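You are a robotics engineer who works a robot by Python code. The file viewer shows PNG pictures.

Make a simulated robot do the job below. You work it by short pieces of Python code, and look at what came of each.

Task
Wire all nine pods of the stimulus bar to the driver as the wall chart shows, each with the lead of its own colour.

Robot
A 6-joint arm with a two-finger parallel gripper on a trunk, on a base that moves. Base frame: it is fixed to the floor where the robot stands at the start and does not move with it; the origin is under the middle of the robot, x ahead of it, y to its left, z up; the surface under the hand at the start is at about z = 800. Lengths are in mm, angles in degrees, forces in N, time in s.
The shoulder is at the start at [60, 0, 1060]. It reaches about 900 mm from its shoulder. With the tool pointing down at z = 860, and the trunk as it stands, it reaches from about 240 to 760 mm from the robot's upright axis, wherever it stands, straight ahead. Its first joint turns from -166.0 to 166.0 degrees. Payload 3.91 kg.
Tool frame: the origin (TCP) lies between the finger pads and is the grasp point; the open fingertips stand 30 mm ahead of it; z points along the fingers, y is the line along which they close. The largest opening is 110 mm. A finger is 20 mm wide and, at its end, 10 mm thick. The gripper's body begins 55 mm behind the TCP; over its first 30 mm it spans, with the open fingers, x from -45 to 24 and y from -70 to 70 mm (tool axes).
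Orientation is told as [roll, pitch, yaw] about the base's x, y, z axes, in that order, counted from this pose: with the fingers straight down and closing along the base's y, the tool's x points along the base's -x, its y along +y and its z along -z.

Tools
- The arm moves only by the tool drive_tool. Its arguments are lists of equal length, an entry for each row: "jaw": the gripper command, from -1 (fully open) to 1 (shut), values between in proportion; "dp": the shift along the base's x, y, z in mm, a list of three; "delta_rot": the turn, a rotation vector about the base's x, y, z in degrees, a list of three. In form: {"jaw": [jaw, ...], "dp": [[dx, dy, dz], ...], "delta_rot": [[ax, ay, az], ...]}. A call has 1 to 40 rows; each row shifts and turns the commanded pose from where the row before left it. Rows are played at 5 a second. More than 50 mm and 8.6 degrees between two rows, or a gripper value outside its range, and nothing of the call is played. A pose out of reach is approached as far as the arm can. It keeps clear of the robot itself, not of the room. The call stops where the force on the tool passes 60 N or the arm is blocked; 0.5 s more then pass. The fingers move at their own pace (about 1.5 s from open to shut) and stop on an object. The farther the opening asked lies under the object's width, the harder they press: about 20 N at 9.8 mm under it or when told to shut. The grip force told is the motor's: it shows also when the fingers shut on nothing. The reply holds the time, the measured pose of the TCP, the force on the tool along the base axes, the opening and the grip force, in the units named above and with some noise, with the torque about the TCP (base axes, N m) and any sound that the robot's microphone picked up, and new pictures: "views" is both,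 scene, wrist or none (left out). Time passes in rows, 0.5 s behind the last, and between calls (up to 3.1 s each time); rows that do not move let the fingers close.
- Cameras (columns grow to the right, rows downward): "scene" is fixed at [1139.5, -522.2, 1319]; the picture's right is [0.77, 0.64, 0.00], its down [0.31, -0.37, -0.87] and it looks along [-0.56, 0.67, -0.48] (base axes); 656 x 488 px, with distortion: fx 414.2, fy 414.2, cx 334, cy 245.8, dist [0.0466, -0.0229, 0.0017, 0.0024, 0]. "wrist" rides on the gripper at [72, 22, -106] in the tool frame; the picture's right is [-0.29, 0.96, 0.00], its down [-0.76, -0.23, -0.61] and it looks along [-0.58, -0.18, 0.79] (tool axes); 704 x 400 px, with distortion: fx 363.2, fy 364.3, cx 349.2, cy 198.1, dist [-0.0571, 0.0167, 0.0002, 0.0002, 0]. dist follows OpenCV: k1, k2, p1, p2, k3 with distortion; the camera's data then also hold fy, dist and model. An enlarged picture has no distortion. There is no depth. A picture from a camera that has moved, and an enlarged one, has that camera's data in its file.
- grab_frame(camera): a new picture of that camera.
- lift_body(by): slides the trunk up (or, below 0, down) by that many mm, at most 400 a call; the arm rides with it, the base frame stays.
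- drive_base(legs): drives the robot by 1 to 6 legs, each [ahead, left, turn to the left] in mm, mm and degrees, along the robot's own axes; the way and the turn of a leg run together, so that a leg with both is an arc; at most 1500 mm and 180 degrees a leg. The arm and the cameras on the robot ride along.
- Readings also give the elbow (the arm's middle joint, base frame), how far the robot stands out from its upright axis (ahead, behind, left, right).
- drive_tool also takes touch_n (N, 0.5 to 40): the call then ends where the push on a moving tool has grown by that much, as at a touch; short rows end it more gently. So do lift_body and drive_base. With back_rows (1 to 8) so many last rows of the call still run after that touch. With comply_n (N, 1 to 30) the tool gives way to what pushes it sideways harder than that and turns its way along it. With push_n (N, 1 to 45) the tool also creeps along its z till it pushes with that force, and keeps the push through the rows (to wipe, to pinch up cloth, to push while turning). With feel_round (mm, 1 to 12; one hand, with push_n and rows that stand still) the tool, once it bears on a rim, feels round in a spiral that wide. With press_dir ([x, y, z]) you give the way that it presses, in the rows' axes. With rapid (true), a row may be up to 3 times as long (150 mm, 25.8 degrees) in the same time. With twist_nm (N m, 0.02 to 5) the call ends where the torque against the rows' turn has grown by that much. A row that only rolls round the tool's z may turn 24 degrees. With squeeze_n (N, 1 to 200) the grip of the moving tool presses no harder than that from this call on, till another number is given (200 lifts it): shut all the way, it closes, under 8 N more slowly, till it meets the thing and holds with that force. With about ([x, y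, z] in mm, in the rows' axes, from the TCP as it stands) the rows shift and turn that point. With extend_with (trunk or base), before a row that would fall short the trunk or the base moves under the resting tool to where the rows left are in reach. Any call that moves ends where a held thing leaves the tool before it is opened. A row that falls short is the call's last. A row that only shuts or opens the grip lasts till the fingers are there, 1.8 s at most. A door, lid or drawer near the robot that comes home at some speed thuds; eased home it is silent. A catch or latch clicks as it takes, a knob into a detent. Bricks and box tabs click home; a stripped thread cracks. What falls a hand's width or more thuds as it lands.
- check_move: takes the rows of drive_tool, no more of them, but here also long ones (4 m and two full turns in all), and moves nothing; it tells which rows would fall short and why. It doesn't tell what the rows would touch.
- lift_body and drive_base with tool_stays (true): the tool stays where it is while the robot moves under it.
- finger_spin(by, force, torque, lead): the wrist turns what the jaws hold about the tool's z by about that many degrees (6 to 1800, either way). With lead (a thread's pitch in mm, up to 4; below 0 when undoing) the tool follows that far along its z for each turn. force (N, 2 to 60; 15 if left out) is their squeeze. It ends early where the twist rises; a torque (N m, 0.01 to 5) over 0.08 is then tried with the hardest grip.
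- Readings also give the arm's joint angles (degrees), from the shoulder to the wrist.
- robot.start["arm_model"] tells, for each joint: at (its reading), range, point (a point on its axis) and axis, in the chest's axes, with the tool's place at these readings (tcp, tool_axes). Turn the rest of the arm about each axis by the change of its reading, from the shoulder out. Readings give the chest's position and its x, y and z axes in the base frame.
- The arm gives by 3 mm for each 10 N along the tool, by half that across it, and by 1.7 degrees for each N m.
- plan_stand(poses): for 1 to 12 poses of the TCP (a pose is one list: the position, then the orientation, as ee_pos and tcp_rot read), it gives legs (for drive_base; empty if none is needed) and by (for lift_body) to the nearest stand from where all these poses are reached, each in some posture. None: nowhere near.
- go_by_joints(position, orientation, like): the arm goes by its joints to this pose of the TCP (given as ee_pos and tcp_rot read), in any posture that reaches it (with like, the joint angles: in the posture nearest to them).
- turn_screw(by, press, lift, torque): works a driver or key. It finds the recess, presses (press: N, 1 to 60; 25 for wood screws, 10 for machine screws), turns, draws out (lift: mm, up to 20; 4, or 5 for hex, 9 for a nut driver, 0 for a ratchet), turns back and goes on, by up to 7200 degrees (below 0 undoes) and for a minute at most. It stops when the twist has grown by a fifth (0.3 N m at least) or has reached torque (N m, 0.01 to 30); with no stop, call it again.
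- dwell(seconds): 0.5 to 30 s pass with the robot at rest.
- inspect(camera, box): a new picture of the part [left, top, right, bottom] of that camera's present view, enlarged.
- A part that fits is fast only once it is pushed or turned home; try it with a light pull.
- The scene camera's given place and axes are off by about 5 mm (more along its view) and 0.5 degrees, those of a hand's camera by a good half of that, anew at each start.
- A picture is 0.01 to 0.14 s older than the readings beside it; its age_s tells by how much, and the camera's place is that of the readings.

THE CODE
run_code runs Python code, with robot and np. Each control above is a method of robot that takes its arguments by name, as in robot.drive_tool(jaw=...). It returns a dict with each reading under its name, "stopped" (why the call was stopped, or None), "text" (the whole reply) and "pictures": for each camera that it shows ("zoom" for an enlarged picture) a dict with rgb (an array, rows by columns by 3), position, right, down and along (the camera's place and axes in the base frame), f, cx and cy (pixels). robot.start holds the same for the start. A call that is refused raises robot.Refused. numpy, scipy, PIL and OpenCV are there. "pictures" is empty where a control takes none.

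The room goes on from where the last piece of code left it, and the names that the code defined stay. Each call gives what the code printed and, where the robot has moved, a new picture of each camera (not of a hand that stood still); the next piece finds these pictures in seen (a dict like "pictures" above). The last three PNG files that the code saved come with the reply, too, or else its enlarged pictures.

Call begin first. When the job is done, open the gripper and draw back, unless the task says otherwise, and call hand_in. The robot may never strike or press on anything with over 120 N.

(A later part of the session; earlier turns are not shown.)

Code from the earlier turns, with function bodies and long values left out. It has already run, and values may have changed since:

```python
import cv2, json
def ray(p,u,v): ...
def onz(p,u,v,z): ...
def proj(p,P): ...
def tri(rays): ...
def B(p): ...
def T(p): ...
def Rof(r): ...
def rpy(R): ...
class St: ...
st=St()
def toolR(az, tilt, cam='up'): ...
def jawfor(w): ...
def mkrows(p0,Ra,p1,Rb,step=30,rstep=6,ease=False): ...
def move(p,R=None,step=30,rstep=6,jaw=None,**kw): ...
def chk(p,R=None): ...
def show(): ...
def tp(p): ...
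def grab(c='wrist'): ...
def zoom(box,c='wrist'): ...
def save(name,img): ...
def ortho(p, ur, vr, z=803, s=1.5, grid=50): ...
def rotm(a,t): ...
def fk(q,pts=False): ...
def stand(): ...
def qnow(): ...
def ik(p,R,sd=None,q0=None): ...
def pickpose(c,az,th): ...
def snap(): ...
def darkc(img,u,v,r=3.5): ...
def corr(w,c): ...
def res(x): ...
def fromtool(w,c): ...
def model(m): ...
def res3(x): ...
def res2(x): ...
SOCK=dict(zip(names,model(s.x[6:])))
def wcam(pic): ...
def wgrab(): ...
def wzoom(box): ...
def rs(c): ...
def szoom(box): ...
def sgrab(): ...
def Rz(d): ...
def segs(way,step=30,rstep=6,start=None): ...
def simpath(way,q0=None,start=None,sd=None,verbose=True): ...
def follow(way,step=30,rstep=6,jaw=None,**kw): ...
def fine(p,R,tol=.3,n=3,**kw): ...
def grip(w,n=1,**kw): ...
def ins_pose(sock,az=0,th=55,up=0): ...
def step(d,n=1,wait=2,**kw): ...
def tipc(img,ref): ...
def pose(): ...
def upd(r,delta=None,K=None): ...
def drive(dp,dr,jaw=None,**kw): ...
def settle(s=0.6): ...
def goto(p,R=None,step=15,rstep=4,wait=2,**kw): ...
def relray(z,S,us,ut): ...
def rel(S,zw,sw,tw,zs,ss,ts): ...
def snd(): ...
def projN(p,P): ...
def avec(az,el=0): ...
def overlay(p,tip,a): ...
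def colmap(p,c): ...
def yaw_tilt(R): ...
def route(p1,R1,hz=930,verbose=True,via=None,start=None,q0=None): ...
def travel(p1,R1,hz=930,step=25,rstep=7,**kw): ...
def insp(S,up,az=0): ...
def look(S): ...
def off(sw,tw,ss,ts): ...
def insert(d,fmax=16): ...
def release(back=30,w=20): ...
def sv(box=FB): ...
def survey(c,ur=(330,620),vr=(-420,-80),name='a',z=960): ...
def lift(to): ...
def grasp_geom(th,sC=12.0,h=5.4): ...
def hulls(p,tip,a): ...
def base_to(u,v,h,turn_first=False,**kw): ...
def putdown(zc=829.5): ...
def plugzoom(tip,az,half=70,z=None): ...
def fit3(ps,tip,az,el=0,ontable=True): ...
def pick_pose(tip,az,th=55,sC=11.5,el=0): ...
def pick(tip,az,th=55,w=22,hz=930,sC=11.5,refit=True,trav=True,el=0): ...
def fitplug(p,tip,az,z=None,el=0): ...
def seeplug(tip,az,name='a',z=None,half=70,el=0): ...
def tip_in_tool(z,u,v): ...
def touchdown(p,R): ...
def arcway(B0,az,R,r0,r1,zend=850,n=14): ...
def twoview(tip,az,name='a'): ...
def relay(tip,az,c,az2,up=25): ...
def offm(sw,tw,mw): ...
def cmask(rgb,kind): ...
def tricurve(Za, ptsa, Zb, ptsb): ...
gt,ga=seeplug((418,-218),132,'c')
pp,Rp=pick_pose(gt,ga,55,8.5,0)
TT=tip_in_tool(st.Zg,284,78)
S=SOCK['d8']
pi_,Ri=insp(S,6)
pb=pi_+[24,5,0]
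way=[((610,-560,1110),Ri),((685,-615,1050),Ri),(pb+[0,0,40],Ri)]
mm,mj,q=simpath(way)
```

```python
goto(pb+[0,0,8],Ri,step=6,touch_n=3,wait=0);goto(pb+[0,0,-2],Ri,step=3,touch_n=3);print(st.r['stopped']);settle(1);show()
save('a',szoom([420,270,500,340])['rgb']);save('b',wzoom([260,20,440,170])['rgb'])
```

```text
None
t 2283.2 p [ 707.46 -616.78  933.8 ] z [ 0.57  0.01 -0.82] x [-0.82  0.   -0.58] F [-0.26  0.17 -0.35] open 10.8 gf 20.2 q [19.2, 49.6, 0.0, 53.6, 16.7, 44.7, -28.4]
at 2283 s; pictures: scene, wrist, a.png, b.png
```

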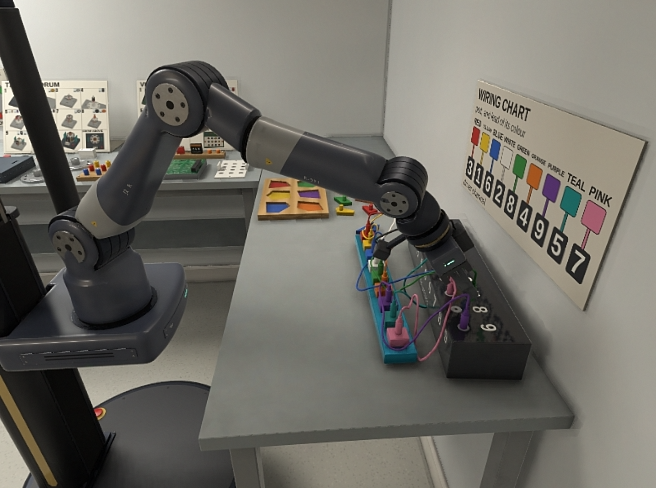

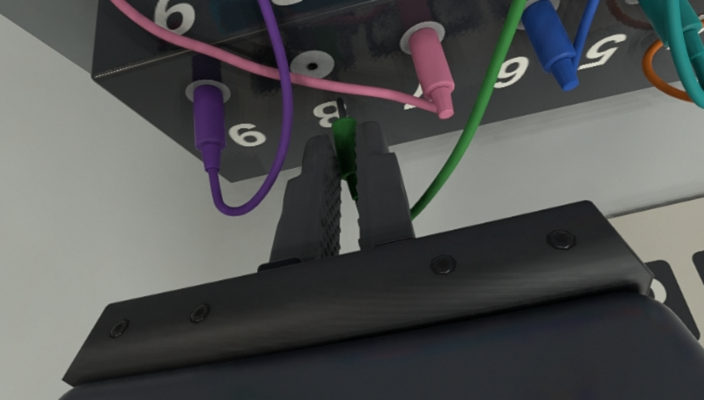

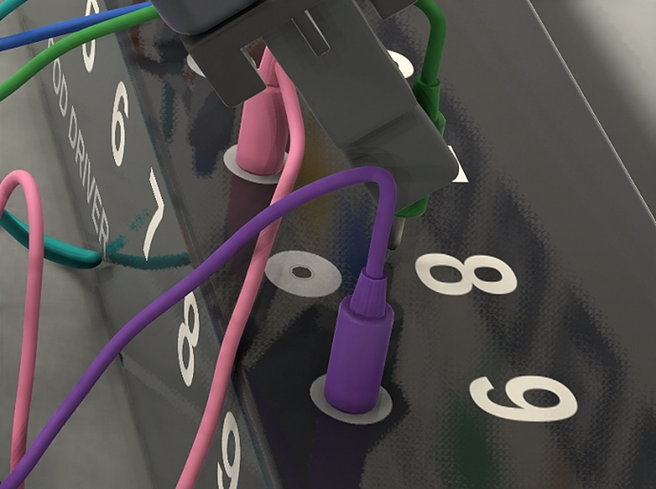

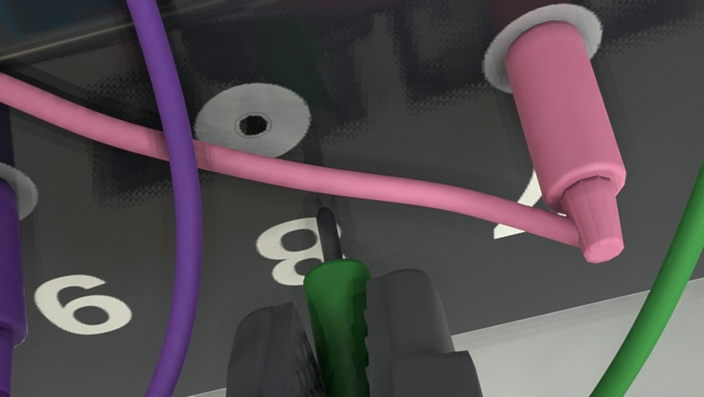

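```python
F0=settle(.8)
for i in range(7):
    step((0,0,-.8),wait=3);F=T(st.r['mean force'])-F0;print(pose()[0].round(1),F.round(1))
    if F[2]>1.0:break
step((0,0,1.6),wait=3);F=T(st.r['mean force'])-F0;print(pose()[0].round(1),F.round(1))
p=pose()[0];zt=p[2]
step((-12,-2.5,0),n=6,wait=3);F=T(st.r['mean force'])-F0;print(pose()[0].round(1),F.round(1))
a=wzoom([260,20,440,170])['rgb']
step((-9,-2,0),n=6,wait=3);F=T(st.r['mean force'])-F0;print(pose()[0].round(1),F.round(1))
save('a',np.hstack([a,wzoom([260,20,440,170])['rgb']]));save('c',szoom([420,270,500,340])['rgb']);look(S)
```

```text
[ 707.4 -616.5  933. ] [ 0.1  0.3 -0.2]
[ 707.1 -616.3  932.3] [-0.1  0.2  0. ]
[ 707.  -616.2  931.7] [-0.1 -0.2  1.4]
[ 706.8 -616.1  933. ] [-0.  -0.1  0.6]
[ 695.2 -618.8  932.8] [-0.1  0.   0. ]
[ 686.7 -621.2  932.8] [ 0.3  0.3 -0. ]
wrist sock [156.43 157.5 ] tip [187.84 209.75] scene sock [604.76 262.84] tip [649.03 218.92]
at 2291 s; pictures: scene, wrist, a.png, c.png, b.png
```

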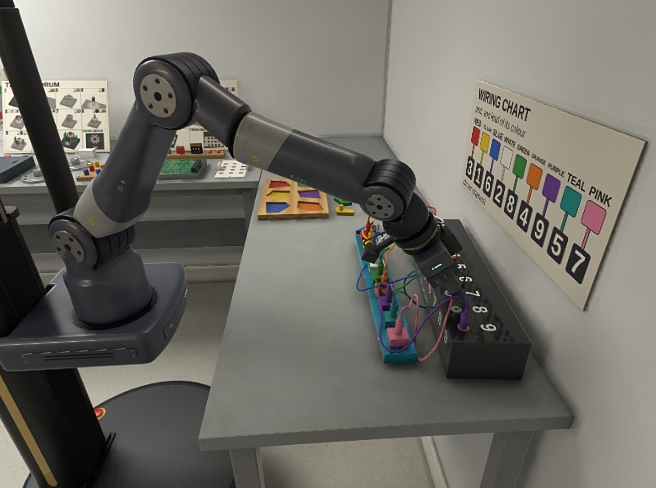

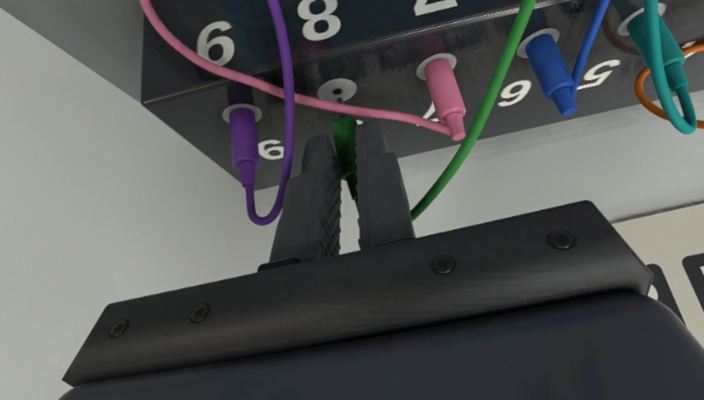

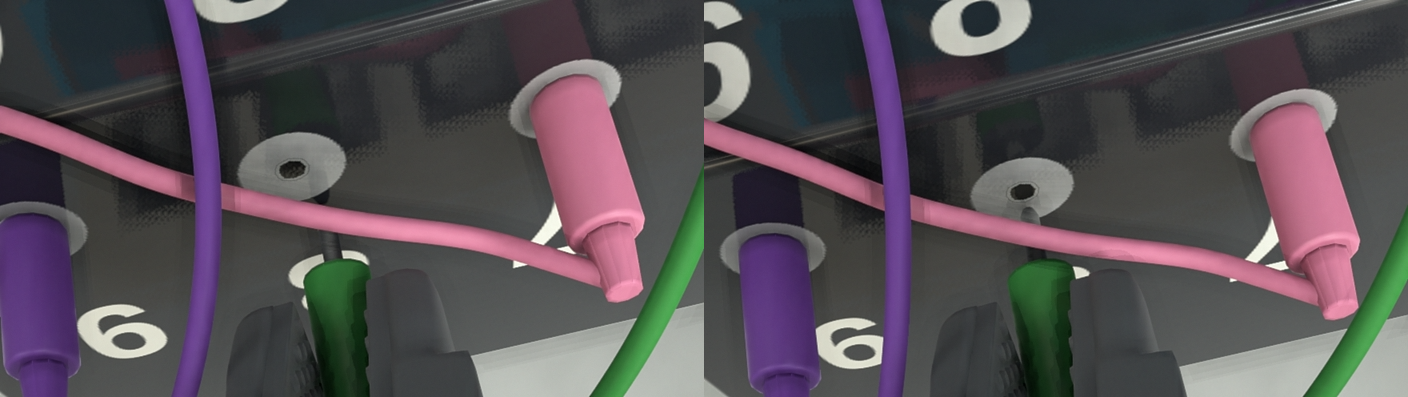

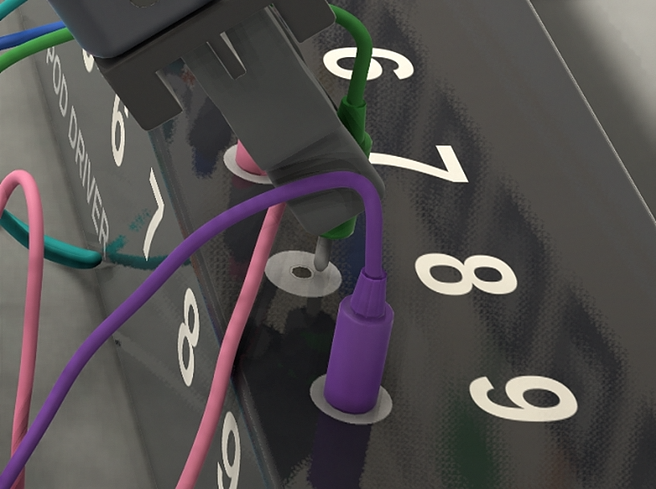

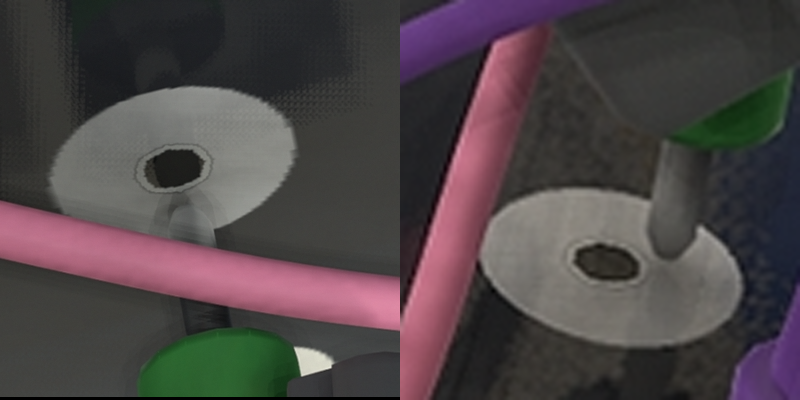

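```python
d=off((174,168),(188,205),(607,262),(672,256))
step((-d[0],-d[1],0),n=3,wait=4);show();look(S)
save('a',wzoom([260,20,440,170])['rgb'])
```

```text
offset [ 4.62 -0.18  0.31] miss 0.06
t 2292.9 p [ 682.36 -620.67  932.89] z [ 0.57  0.01 -0.82] x [-0.82 -0.   -0.57] F [ 0.25  0.51 -0.29] open 10.8 gf 20.0 q [20.5, 46.2, 0.0, 60.0, 18.5, 42.3, -31.4]
wrist sock [165.4  190.33] tip [187.84 209.75] scene sock [604.76 262.84] tip [587.63 216.74]
at 2293 s; pictures: scene, wrist, b.png, a.png
```

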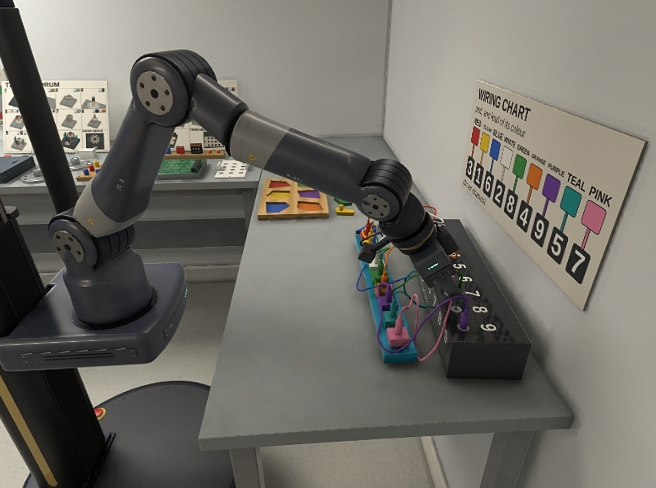

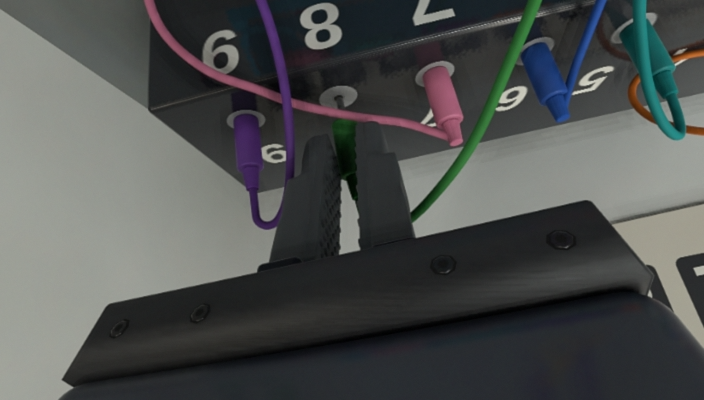

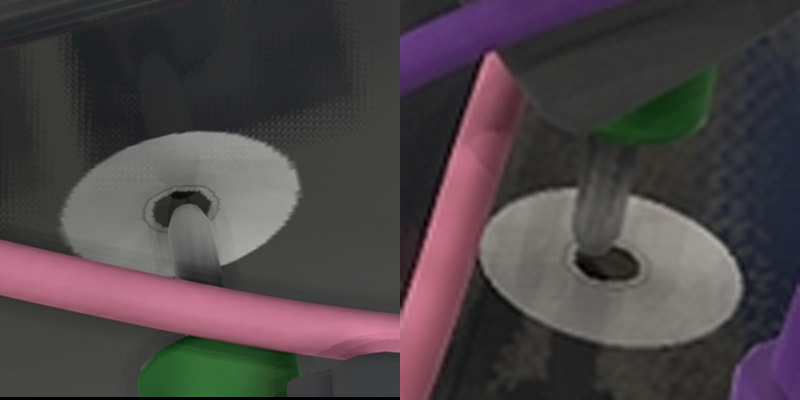

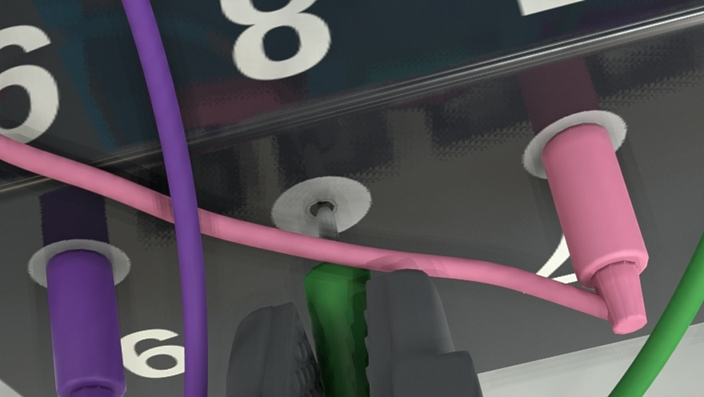

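```python
d=off((182,209),(186,205),(607,263),(596,253))
if np.hypot(*d[:2])<2 and -1<d[2]<3:
    ok=insert(d)
save('a',wzoom([260,40,440,190])['rgb']);save('c',szoom([420,275,500,345])['rgb']);show()
```

```text
offset [-0.75  0.52  0.42] miss 0.12
0.8:-1,-0,-0.3 | 2.1:-1,0,-0.5 | 4.0:-1,-0,1.0 | 5.3:-0,-1,2.7 | 6.3:0,2,3.5 | 7.5:0,1,2.5 | 8.3:-0,1,3.0 | 9.6:0,0,4.9 | 10.6:-0,0,6.0 | 11.4:0,2,6.7 | 12.2:-0,2,9.5 | 12.8:-0,2,9.9 | 13.6:-0,1,8.0 | 14.7:-1,2,8.4*['heard: snap'] | 16.1:-1,1,10.2 | 17.1:-3,1,12.7 | 17.9:-1,2,15.7 | 18.4:-1,1,17.9
snap True
t 2310.9 p [ 683.13 -621.39  914.06] z [ 0.59  0.   -0.81] x [-0.81  0.   -0.59] F [-0.72  0.98 17.92] open 10.8 gf 19.6 q [20.6, 47.1, 0.0, 61.7, 20.5, 38.8, -33.6]
at 2311 s; pictures: scene, wrist, a.png, c.png
```

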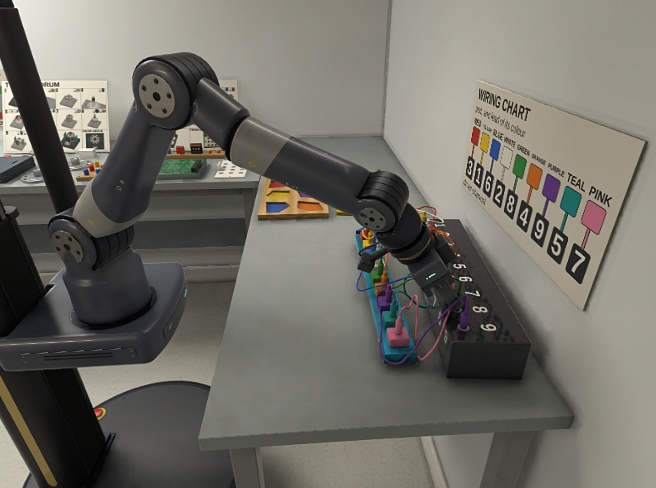

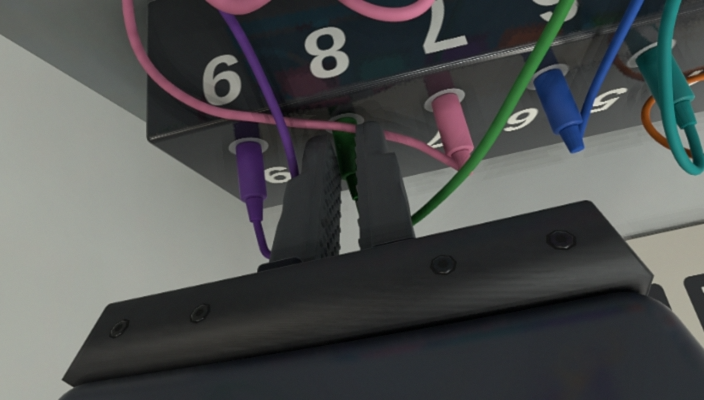

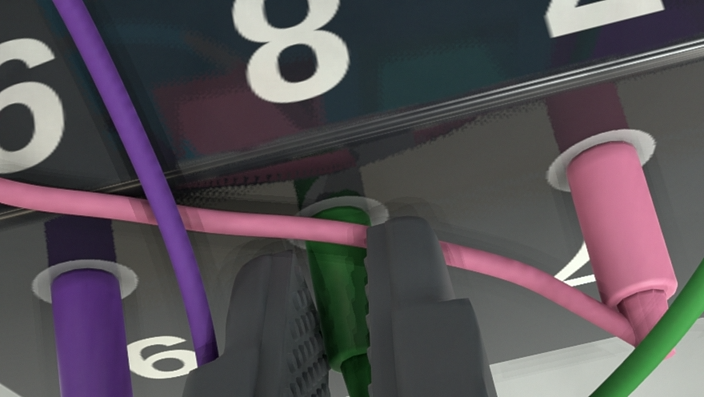

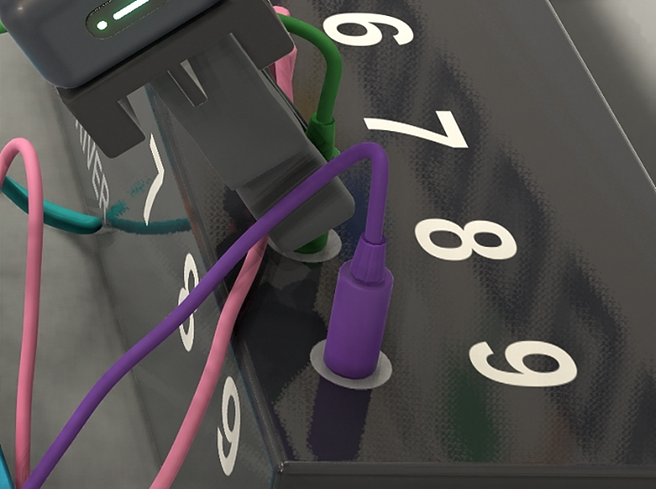

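```python
release();goto(pose()[0]+[-30,0,60],step=10);print(snd())
save('b',wgrab()['rgb'])
goto((520,-470,1060),toolR(0,25,'down'),step=15);settle(1);show()
save('a',szoom([340,195,510,365])['rgb'])
```

```text
[]
t 2321.3 p [ 520.99 -469.41 1060.5 ] z [ 0.42 -0.01 -0.91] x [-0.91  0.   -0.42] F [-0.27 -0.37  0.05] open 19.7 gf 0.2 q [6.3, 14.1, 0.0, 81.7, 3.2, 59.4, -7.6]
at 2321 s; pictures: scene, wrist, b.png, a.png
```

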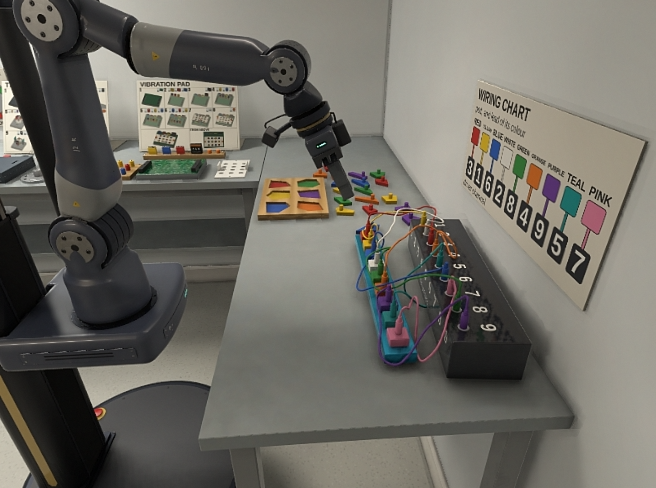

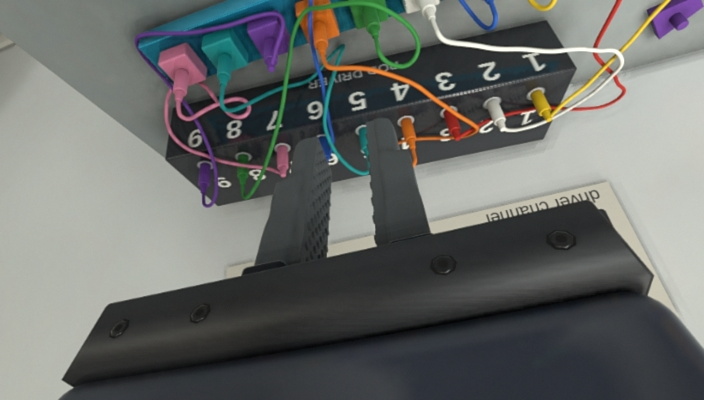

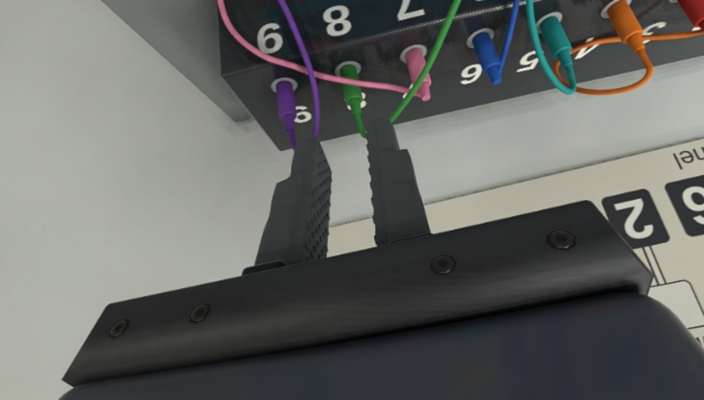

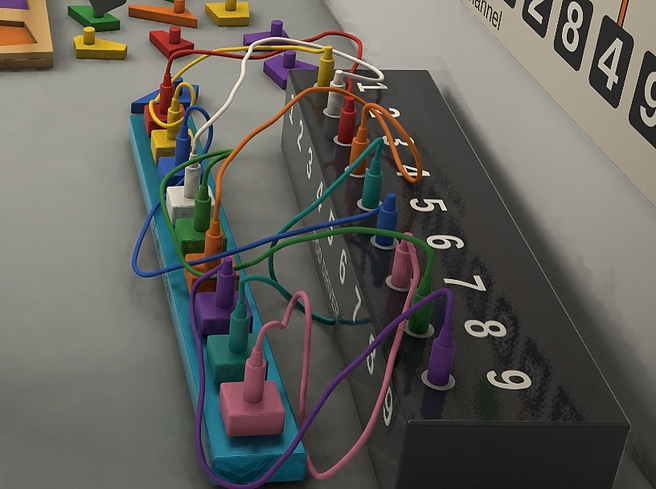

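```python
drive([[0,0,0]],[[0,0,0]],jaw=-1.0)
Rl=toolR(0,25,'down');ims=[];imd=[]
def cropat(P,half=30):
    W=st.Wc;c=proj(W,P);
    return c
for vv,idx in ((-310,(1,2,3)),(-447,(4,5,6)),(-585,(7,8,9))):
    way=[((470,vv,1000),Rl),((470,vv,925),Rl)]
    mm,mj,q=simpath(way)
    if mm<3 or mj>15: print('skip',vv);continue
    follow(way,step=15,rstep=4);settle(.6)
    W=wgrab()
    for key,out,h in (('p',ims,42),('d',imd,28)):
        for i in idx:
            c=proj(W,SOCK[key+str(i)]+[0,0,12])
            try:
                Z=wzoom([int(c[0]-h*1.76),int(c[1]-h),int(c[0]+h*1.76),int(c[1]+h)]);im=Z['rgb'];w_=im.shape[1]
                im=np.ascontiguousarray(cv2.resize(im[:,w_//2-150:w_//2+150],(240,320))[::-1,::-1])
            except Exception as e:
                im=np.zeros((320,240,3),np.uint8);print(key,i,c,e)
            cv2.putText(im,key+str(i),(5,22),0,.8,(255,255,0),2);out.append(im)
    goto((470,vv,1000),Rl,step=15,wait=0)
def grid(l):
    l=l+[np.zeros_like(l[0])]*(10-len(l));return np.vstack([np.hstack(l[:5]),np.hstack(l[5:])])
save('a',grid(ims));save('b',grid(imd))
```

```text
margin 49 maxjump 4 min|q6| 36 end [-19.  18. 103. -13.  36.  27.]
margin 46 maxjump 4 min|q6| 34 end [  4.  15. 106.   3.  34.  -6.]
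margin 53 maxjump 4 min|q6| 39 end [ 25.  20.  99.  17.  39. -37.]
at 2340 s; pictures: scene, wrist, a.png, b.png
```

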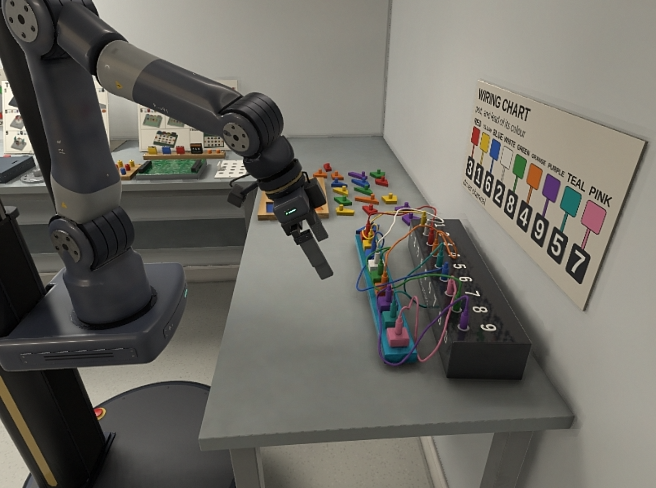

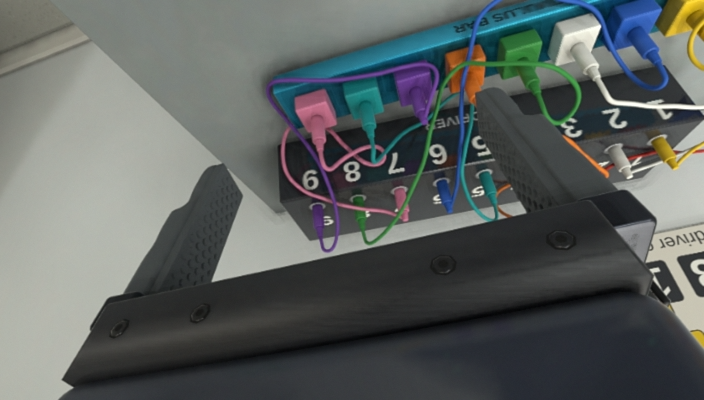

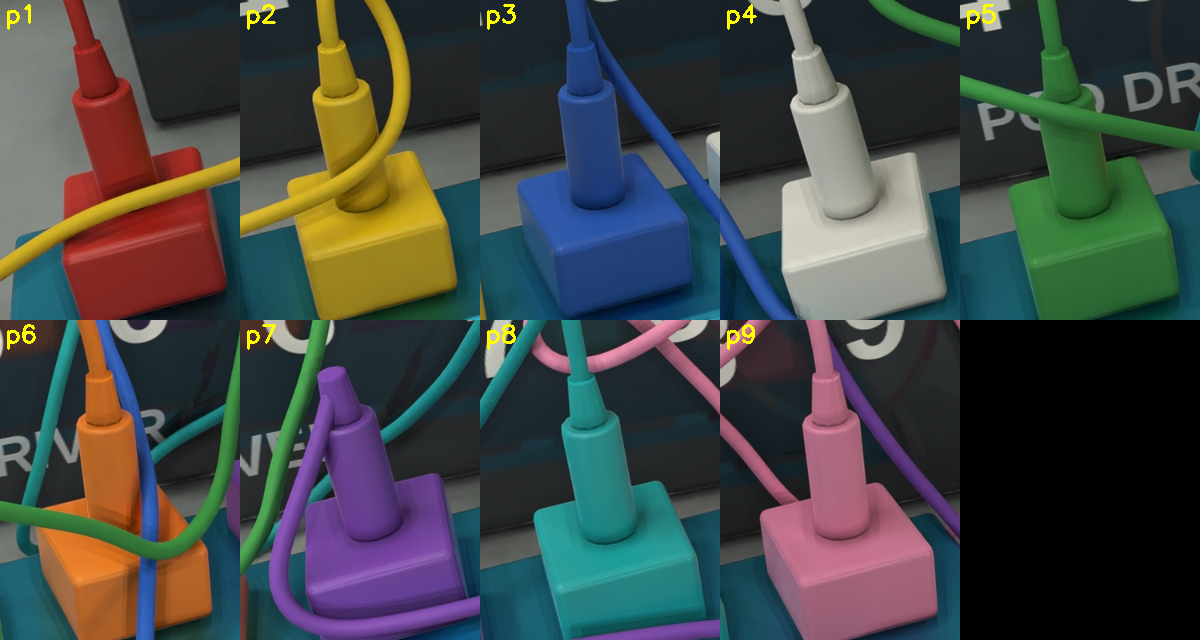

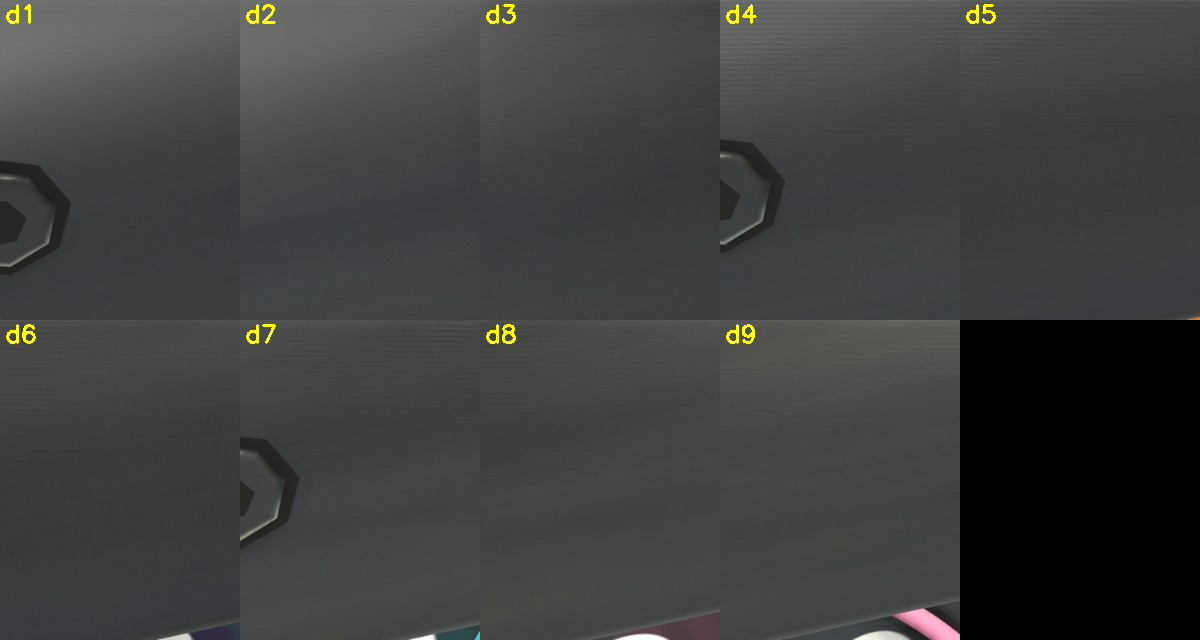

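```python
Rl=toolR(0,38,'down');imd=[]
for vv,idx in ((-622,(7,8,9)),(-484,(4,5,6)),(-346,(1,2,3))):
    way=[((540,vv,1010),Rl)]
    mm,mj,q=simpath(way)
    if mm<3 or mj>15: print('skip',vv);continue
    follow(way,step=15,rstep=4);settle(.6)
    W=wgrab();row=[]
    for i in idx:
        c=proj(W,SOCK['d'+str(i)]+[0,0,12]);h=32
        Z=wzoom([int(c[0]-h*1.76),int(c[1]-h),int(c[0]+h*1.76),int(c[1]+h)]);im=Z['rgb'];w_=im.shape[1]
        im=np.ascontiguousarray(cv2.resize(im[:,w_//2-150:w_//2+150],(240,320))[::-1,::-1])
        cv2.putText(im,'d'+str(i),(5,22),0,.8,(255,255,0),2);row.append(im)
    imd=row+imd
save('b',grid(imd))
save('a',szoom([455,70,656,320])['rgb'])
```

```text
margin 61 maxjump 3 min|q6| 41 end [ 28.  22.  85.  26.  41. -43.]
margin 58 maxjump 5 min|q6| 34 end [  9.  15.  94.  10.  34. -16.]
margin 57 maxjump 5 min|q6| 33 end [-12.  16.  94. -13.  34.  20.]
at 2348 s; pictures: scene, wrist, b.png, a.png
```

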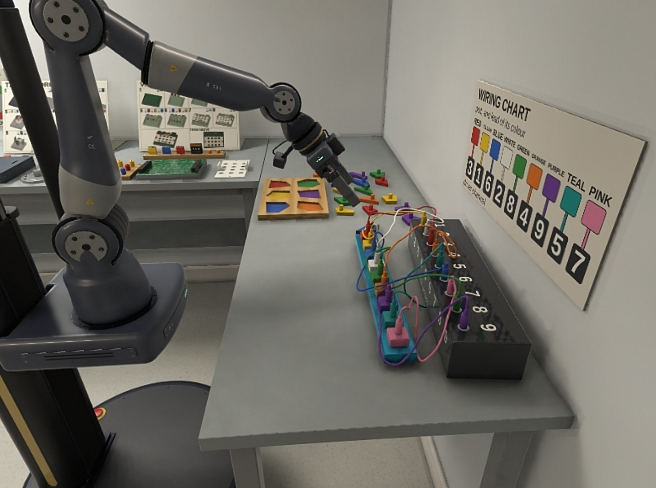

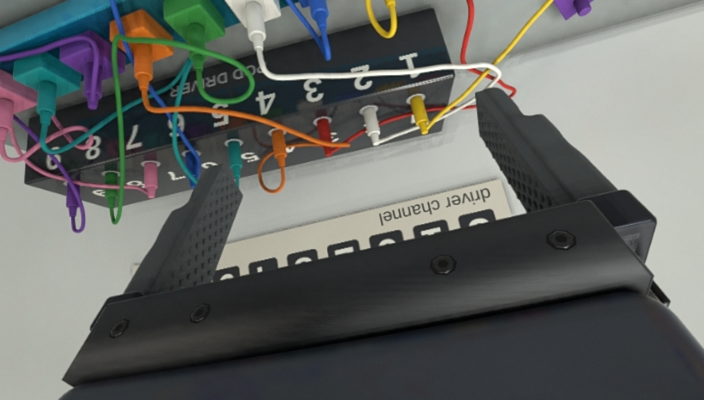

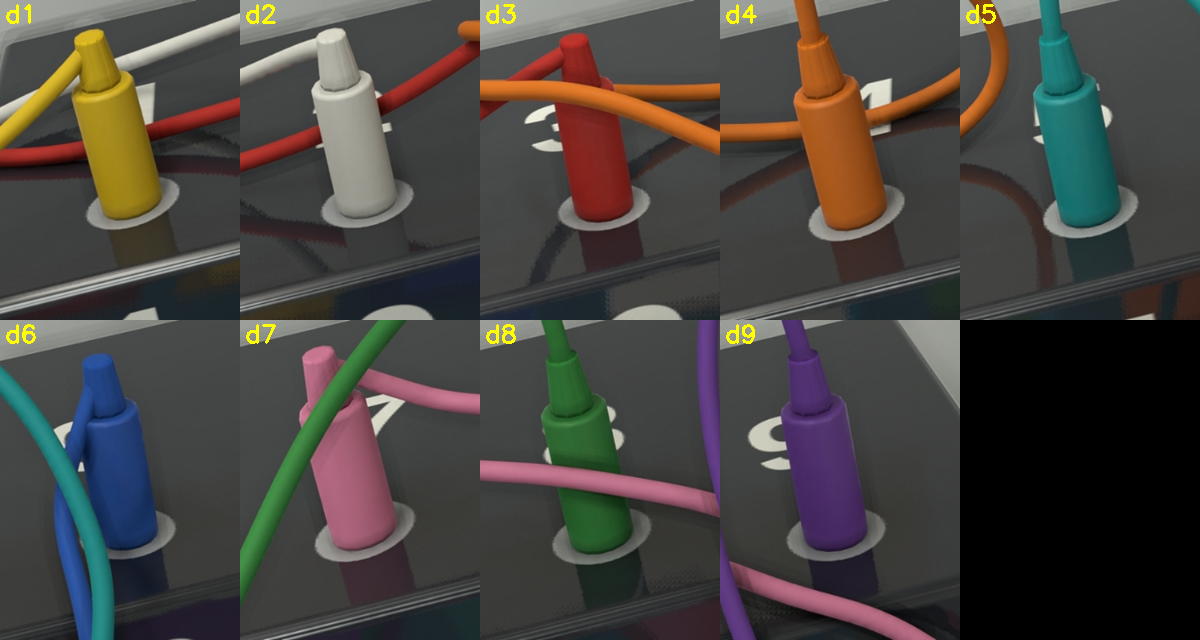

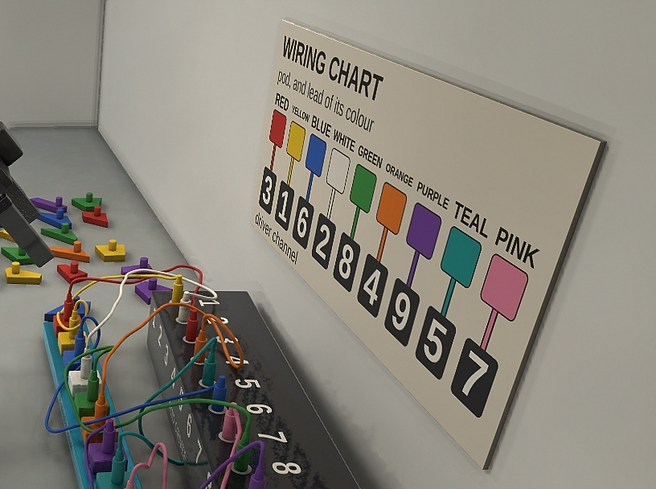

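```python
way=[((470,-400,1060),toolR(0,10,'down')),((400,-420,1070),toolR(0,0,'down'))]
mm,mj,q=simpath(way)
if mm>3: follow(way,step=15,rstep=4)
settle(3);show();print(snd())
s0=robot.start['pictures']['scene']['rgb'];s1=robot.grab_frame(camera='scene')['pictures']['scene']['rgb']
c=lambda im:cv2.resize(im[140:440,200:560],None,fx=2,fy=2,interpolation=cv2.INTER_CUBIC)
save('a',np.hstack([c(s0),c(s1)]))
```

```text
margin 27 maxjump 4 min|q6| 38 end [-1.  8. 84. -0. 88.  0.]
t 2354.3 p [ 398.88 -419.79 1070.14] z [ 0.  0. -1.] x [-1. -0. -0.] F [ 0.11 -0.08  0.03] open 110.1 gf 0.1 q [-0.7, 7.7, 0.0, 84.0, 0.3, 88.3, 0.0]
[]
at 2354 s; pictures: scene, wrist, a.png
```

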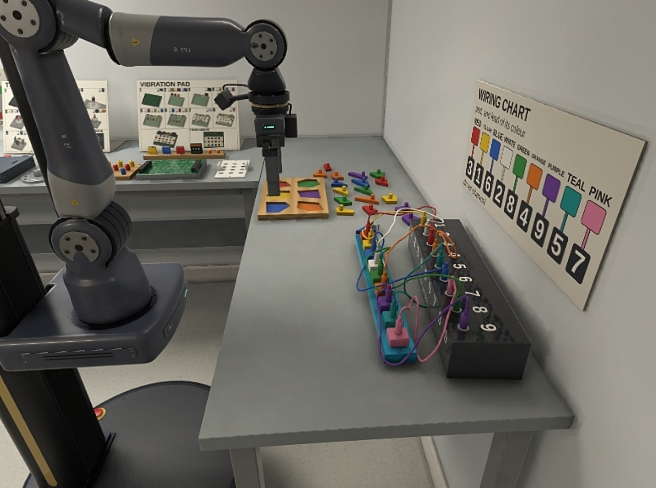

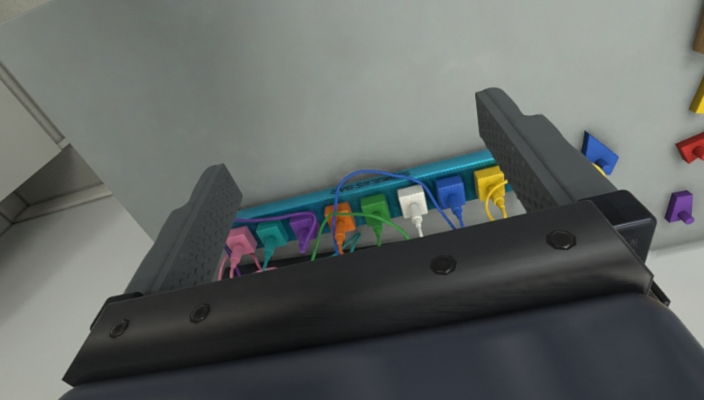

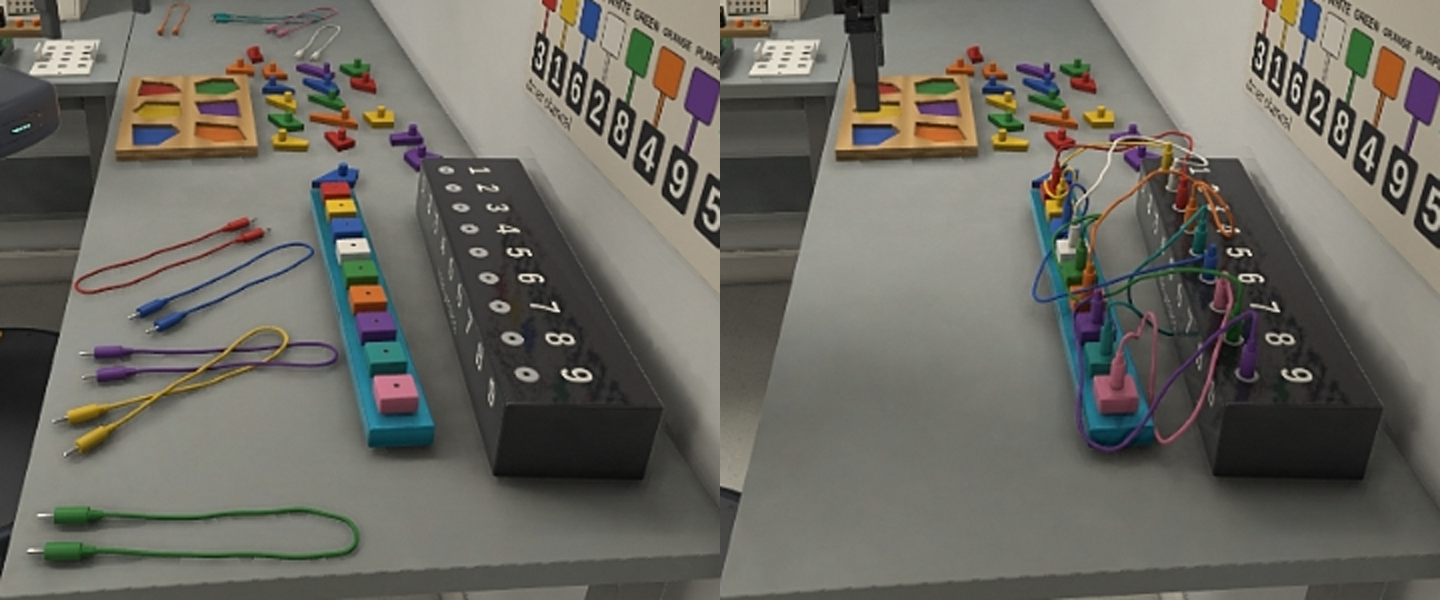

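Request:
hand_in()

```text
Handed in.
```

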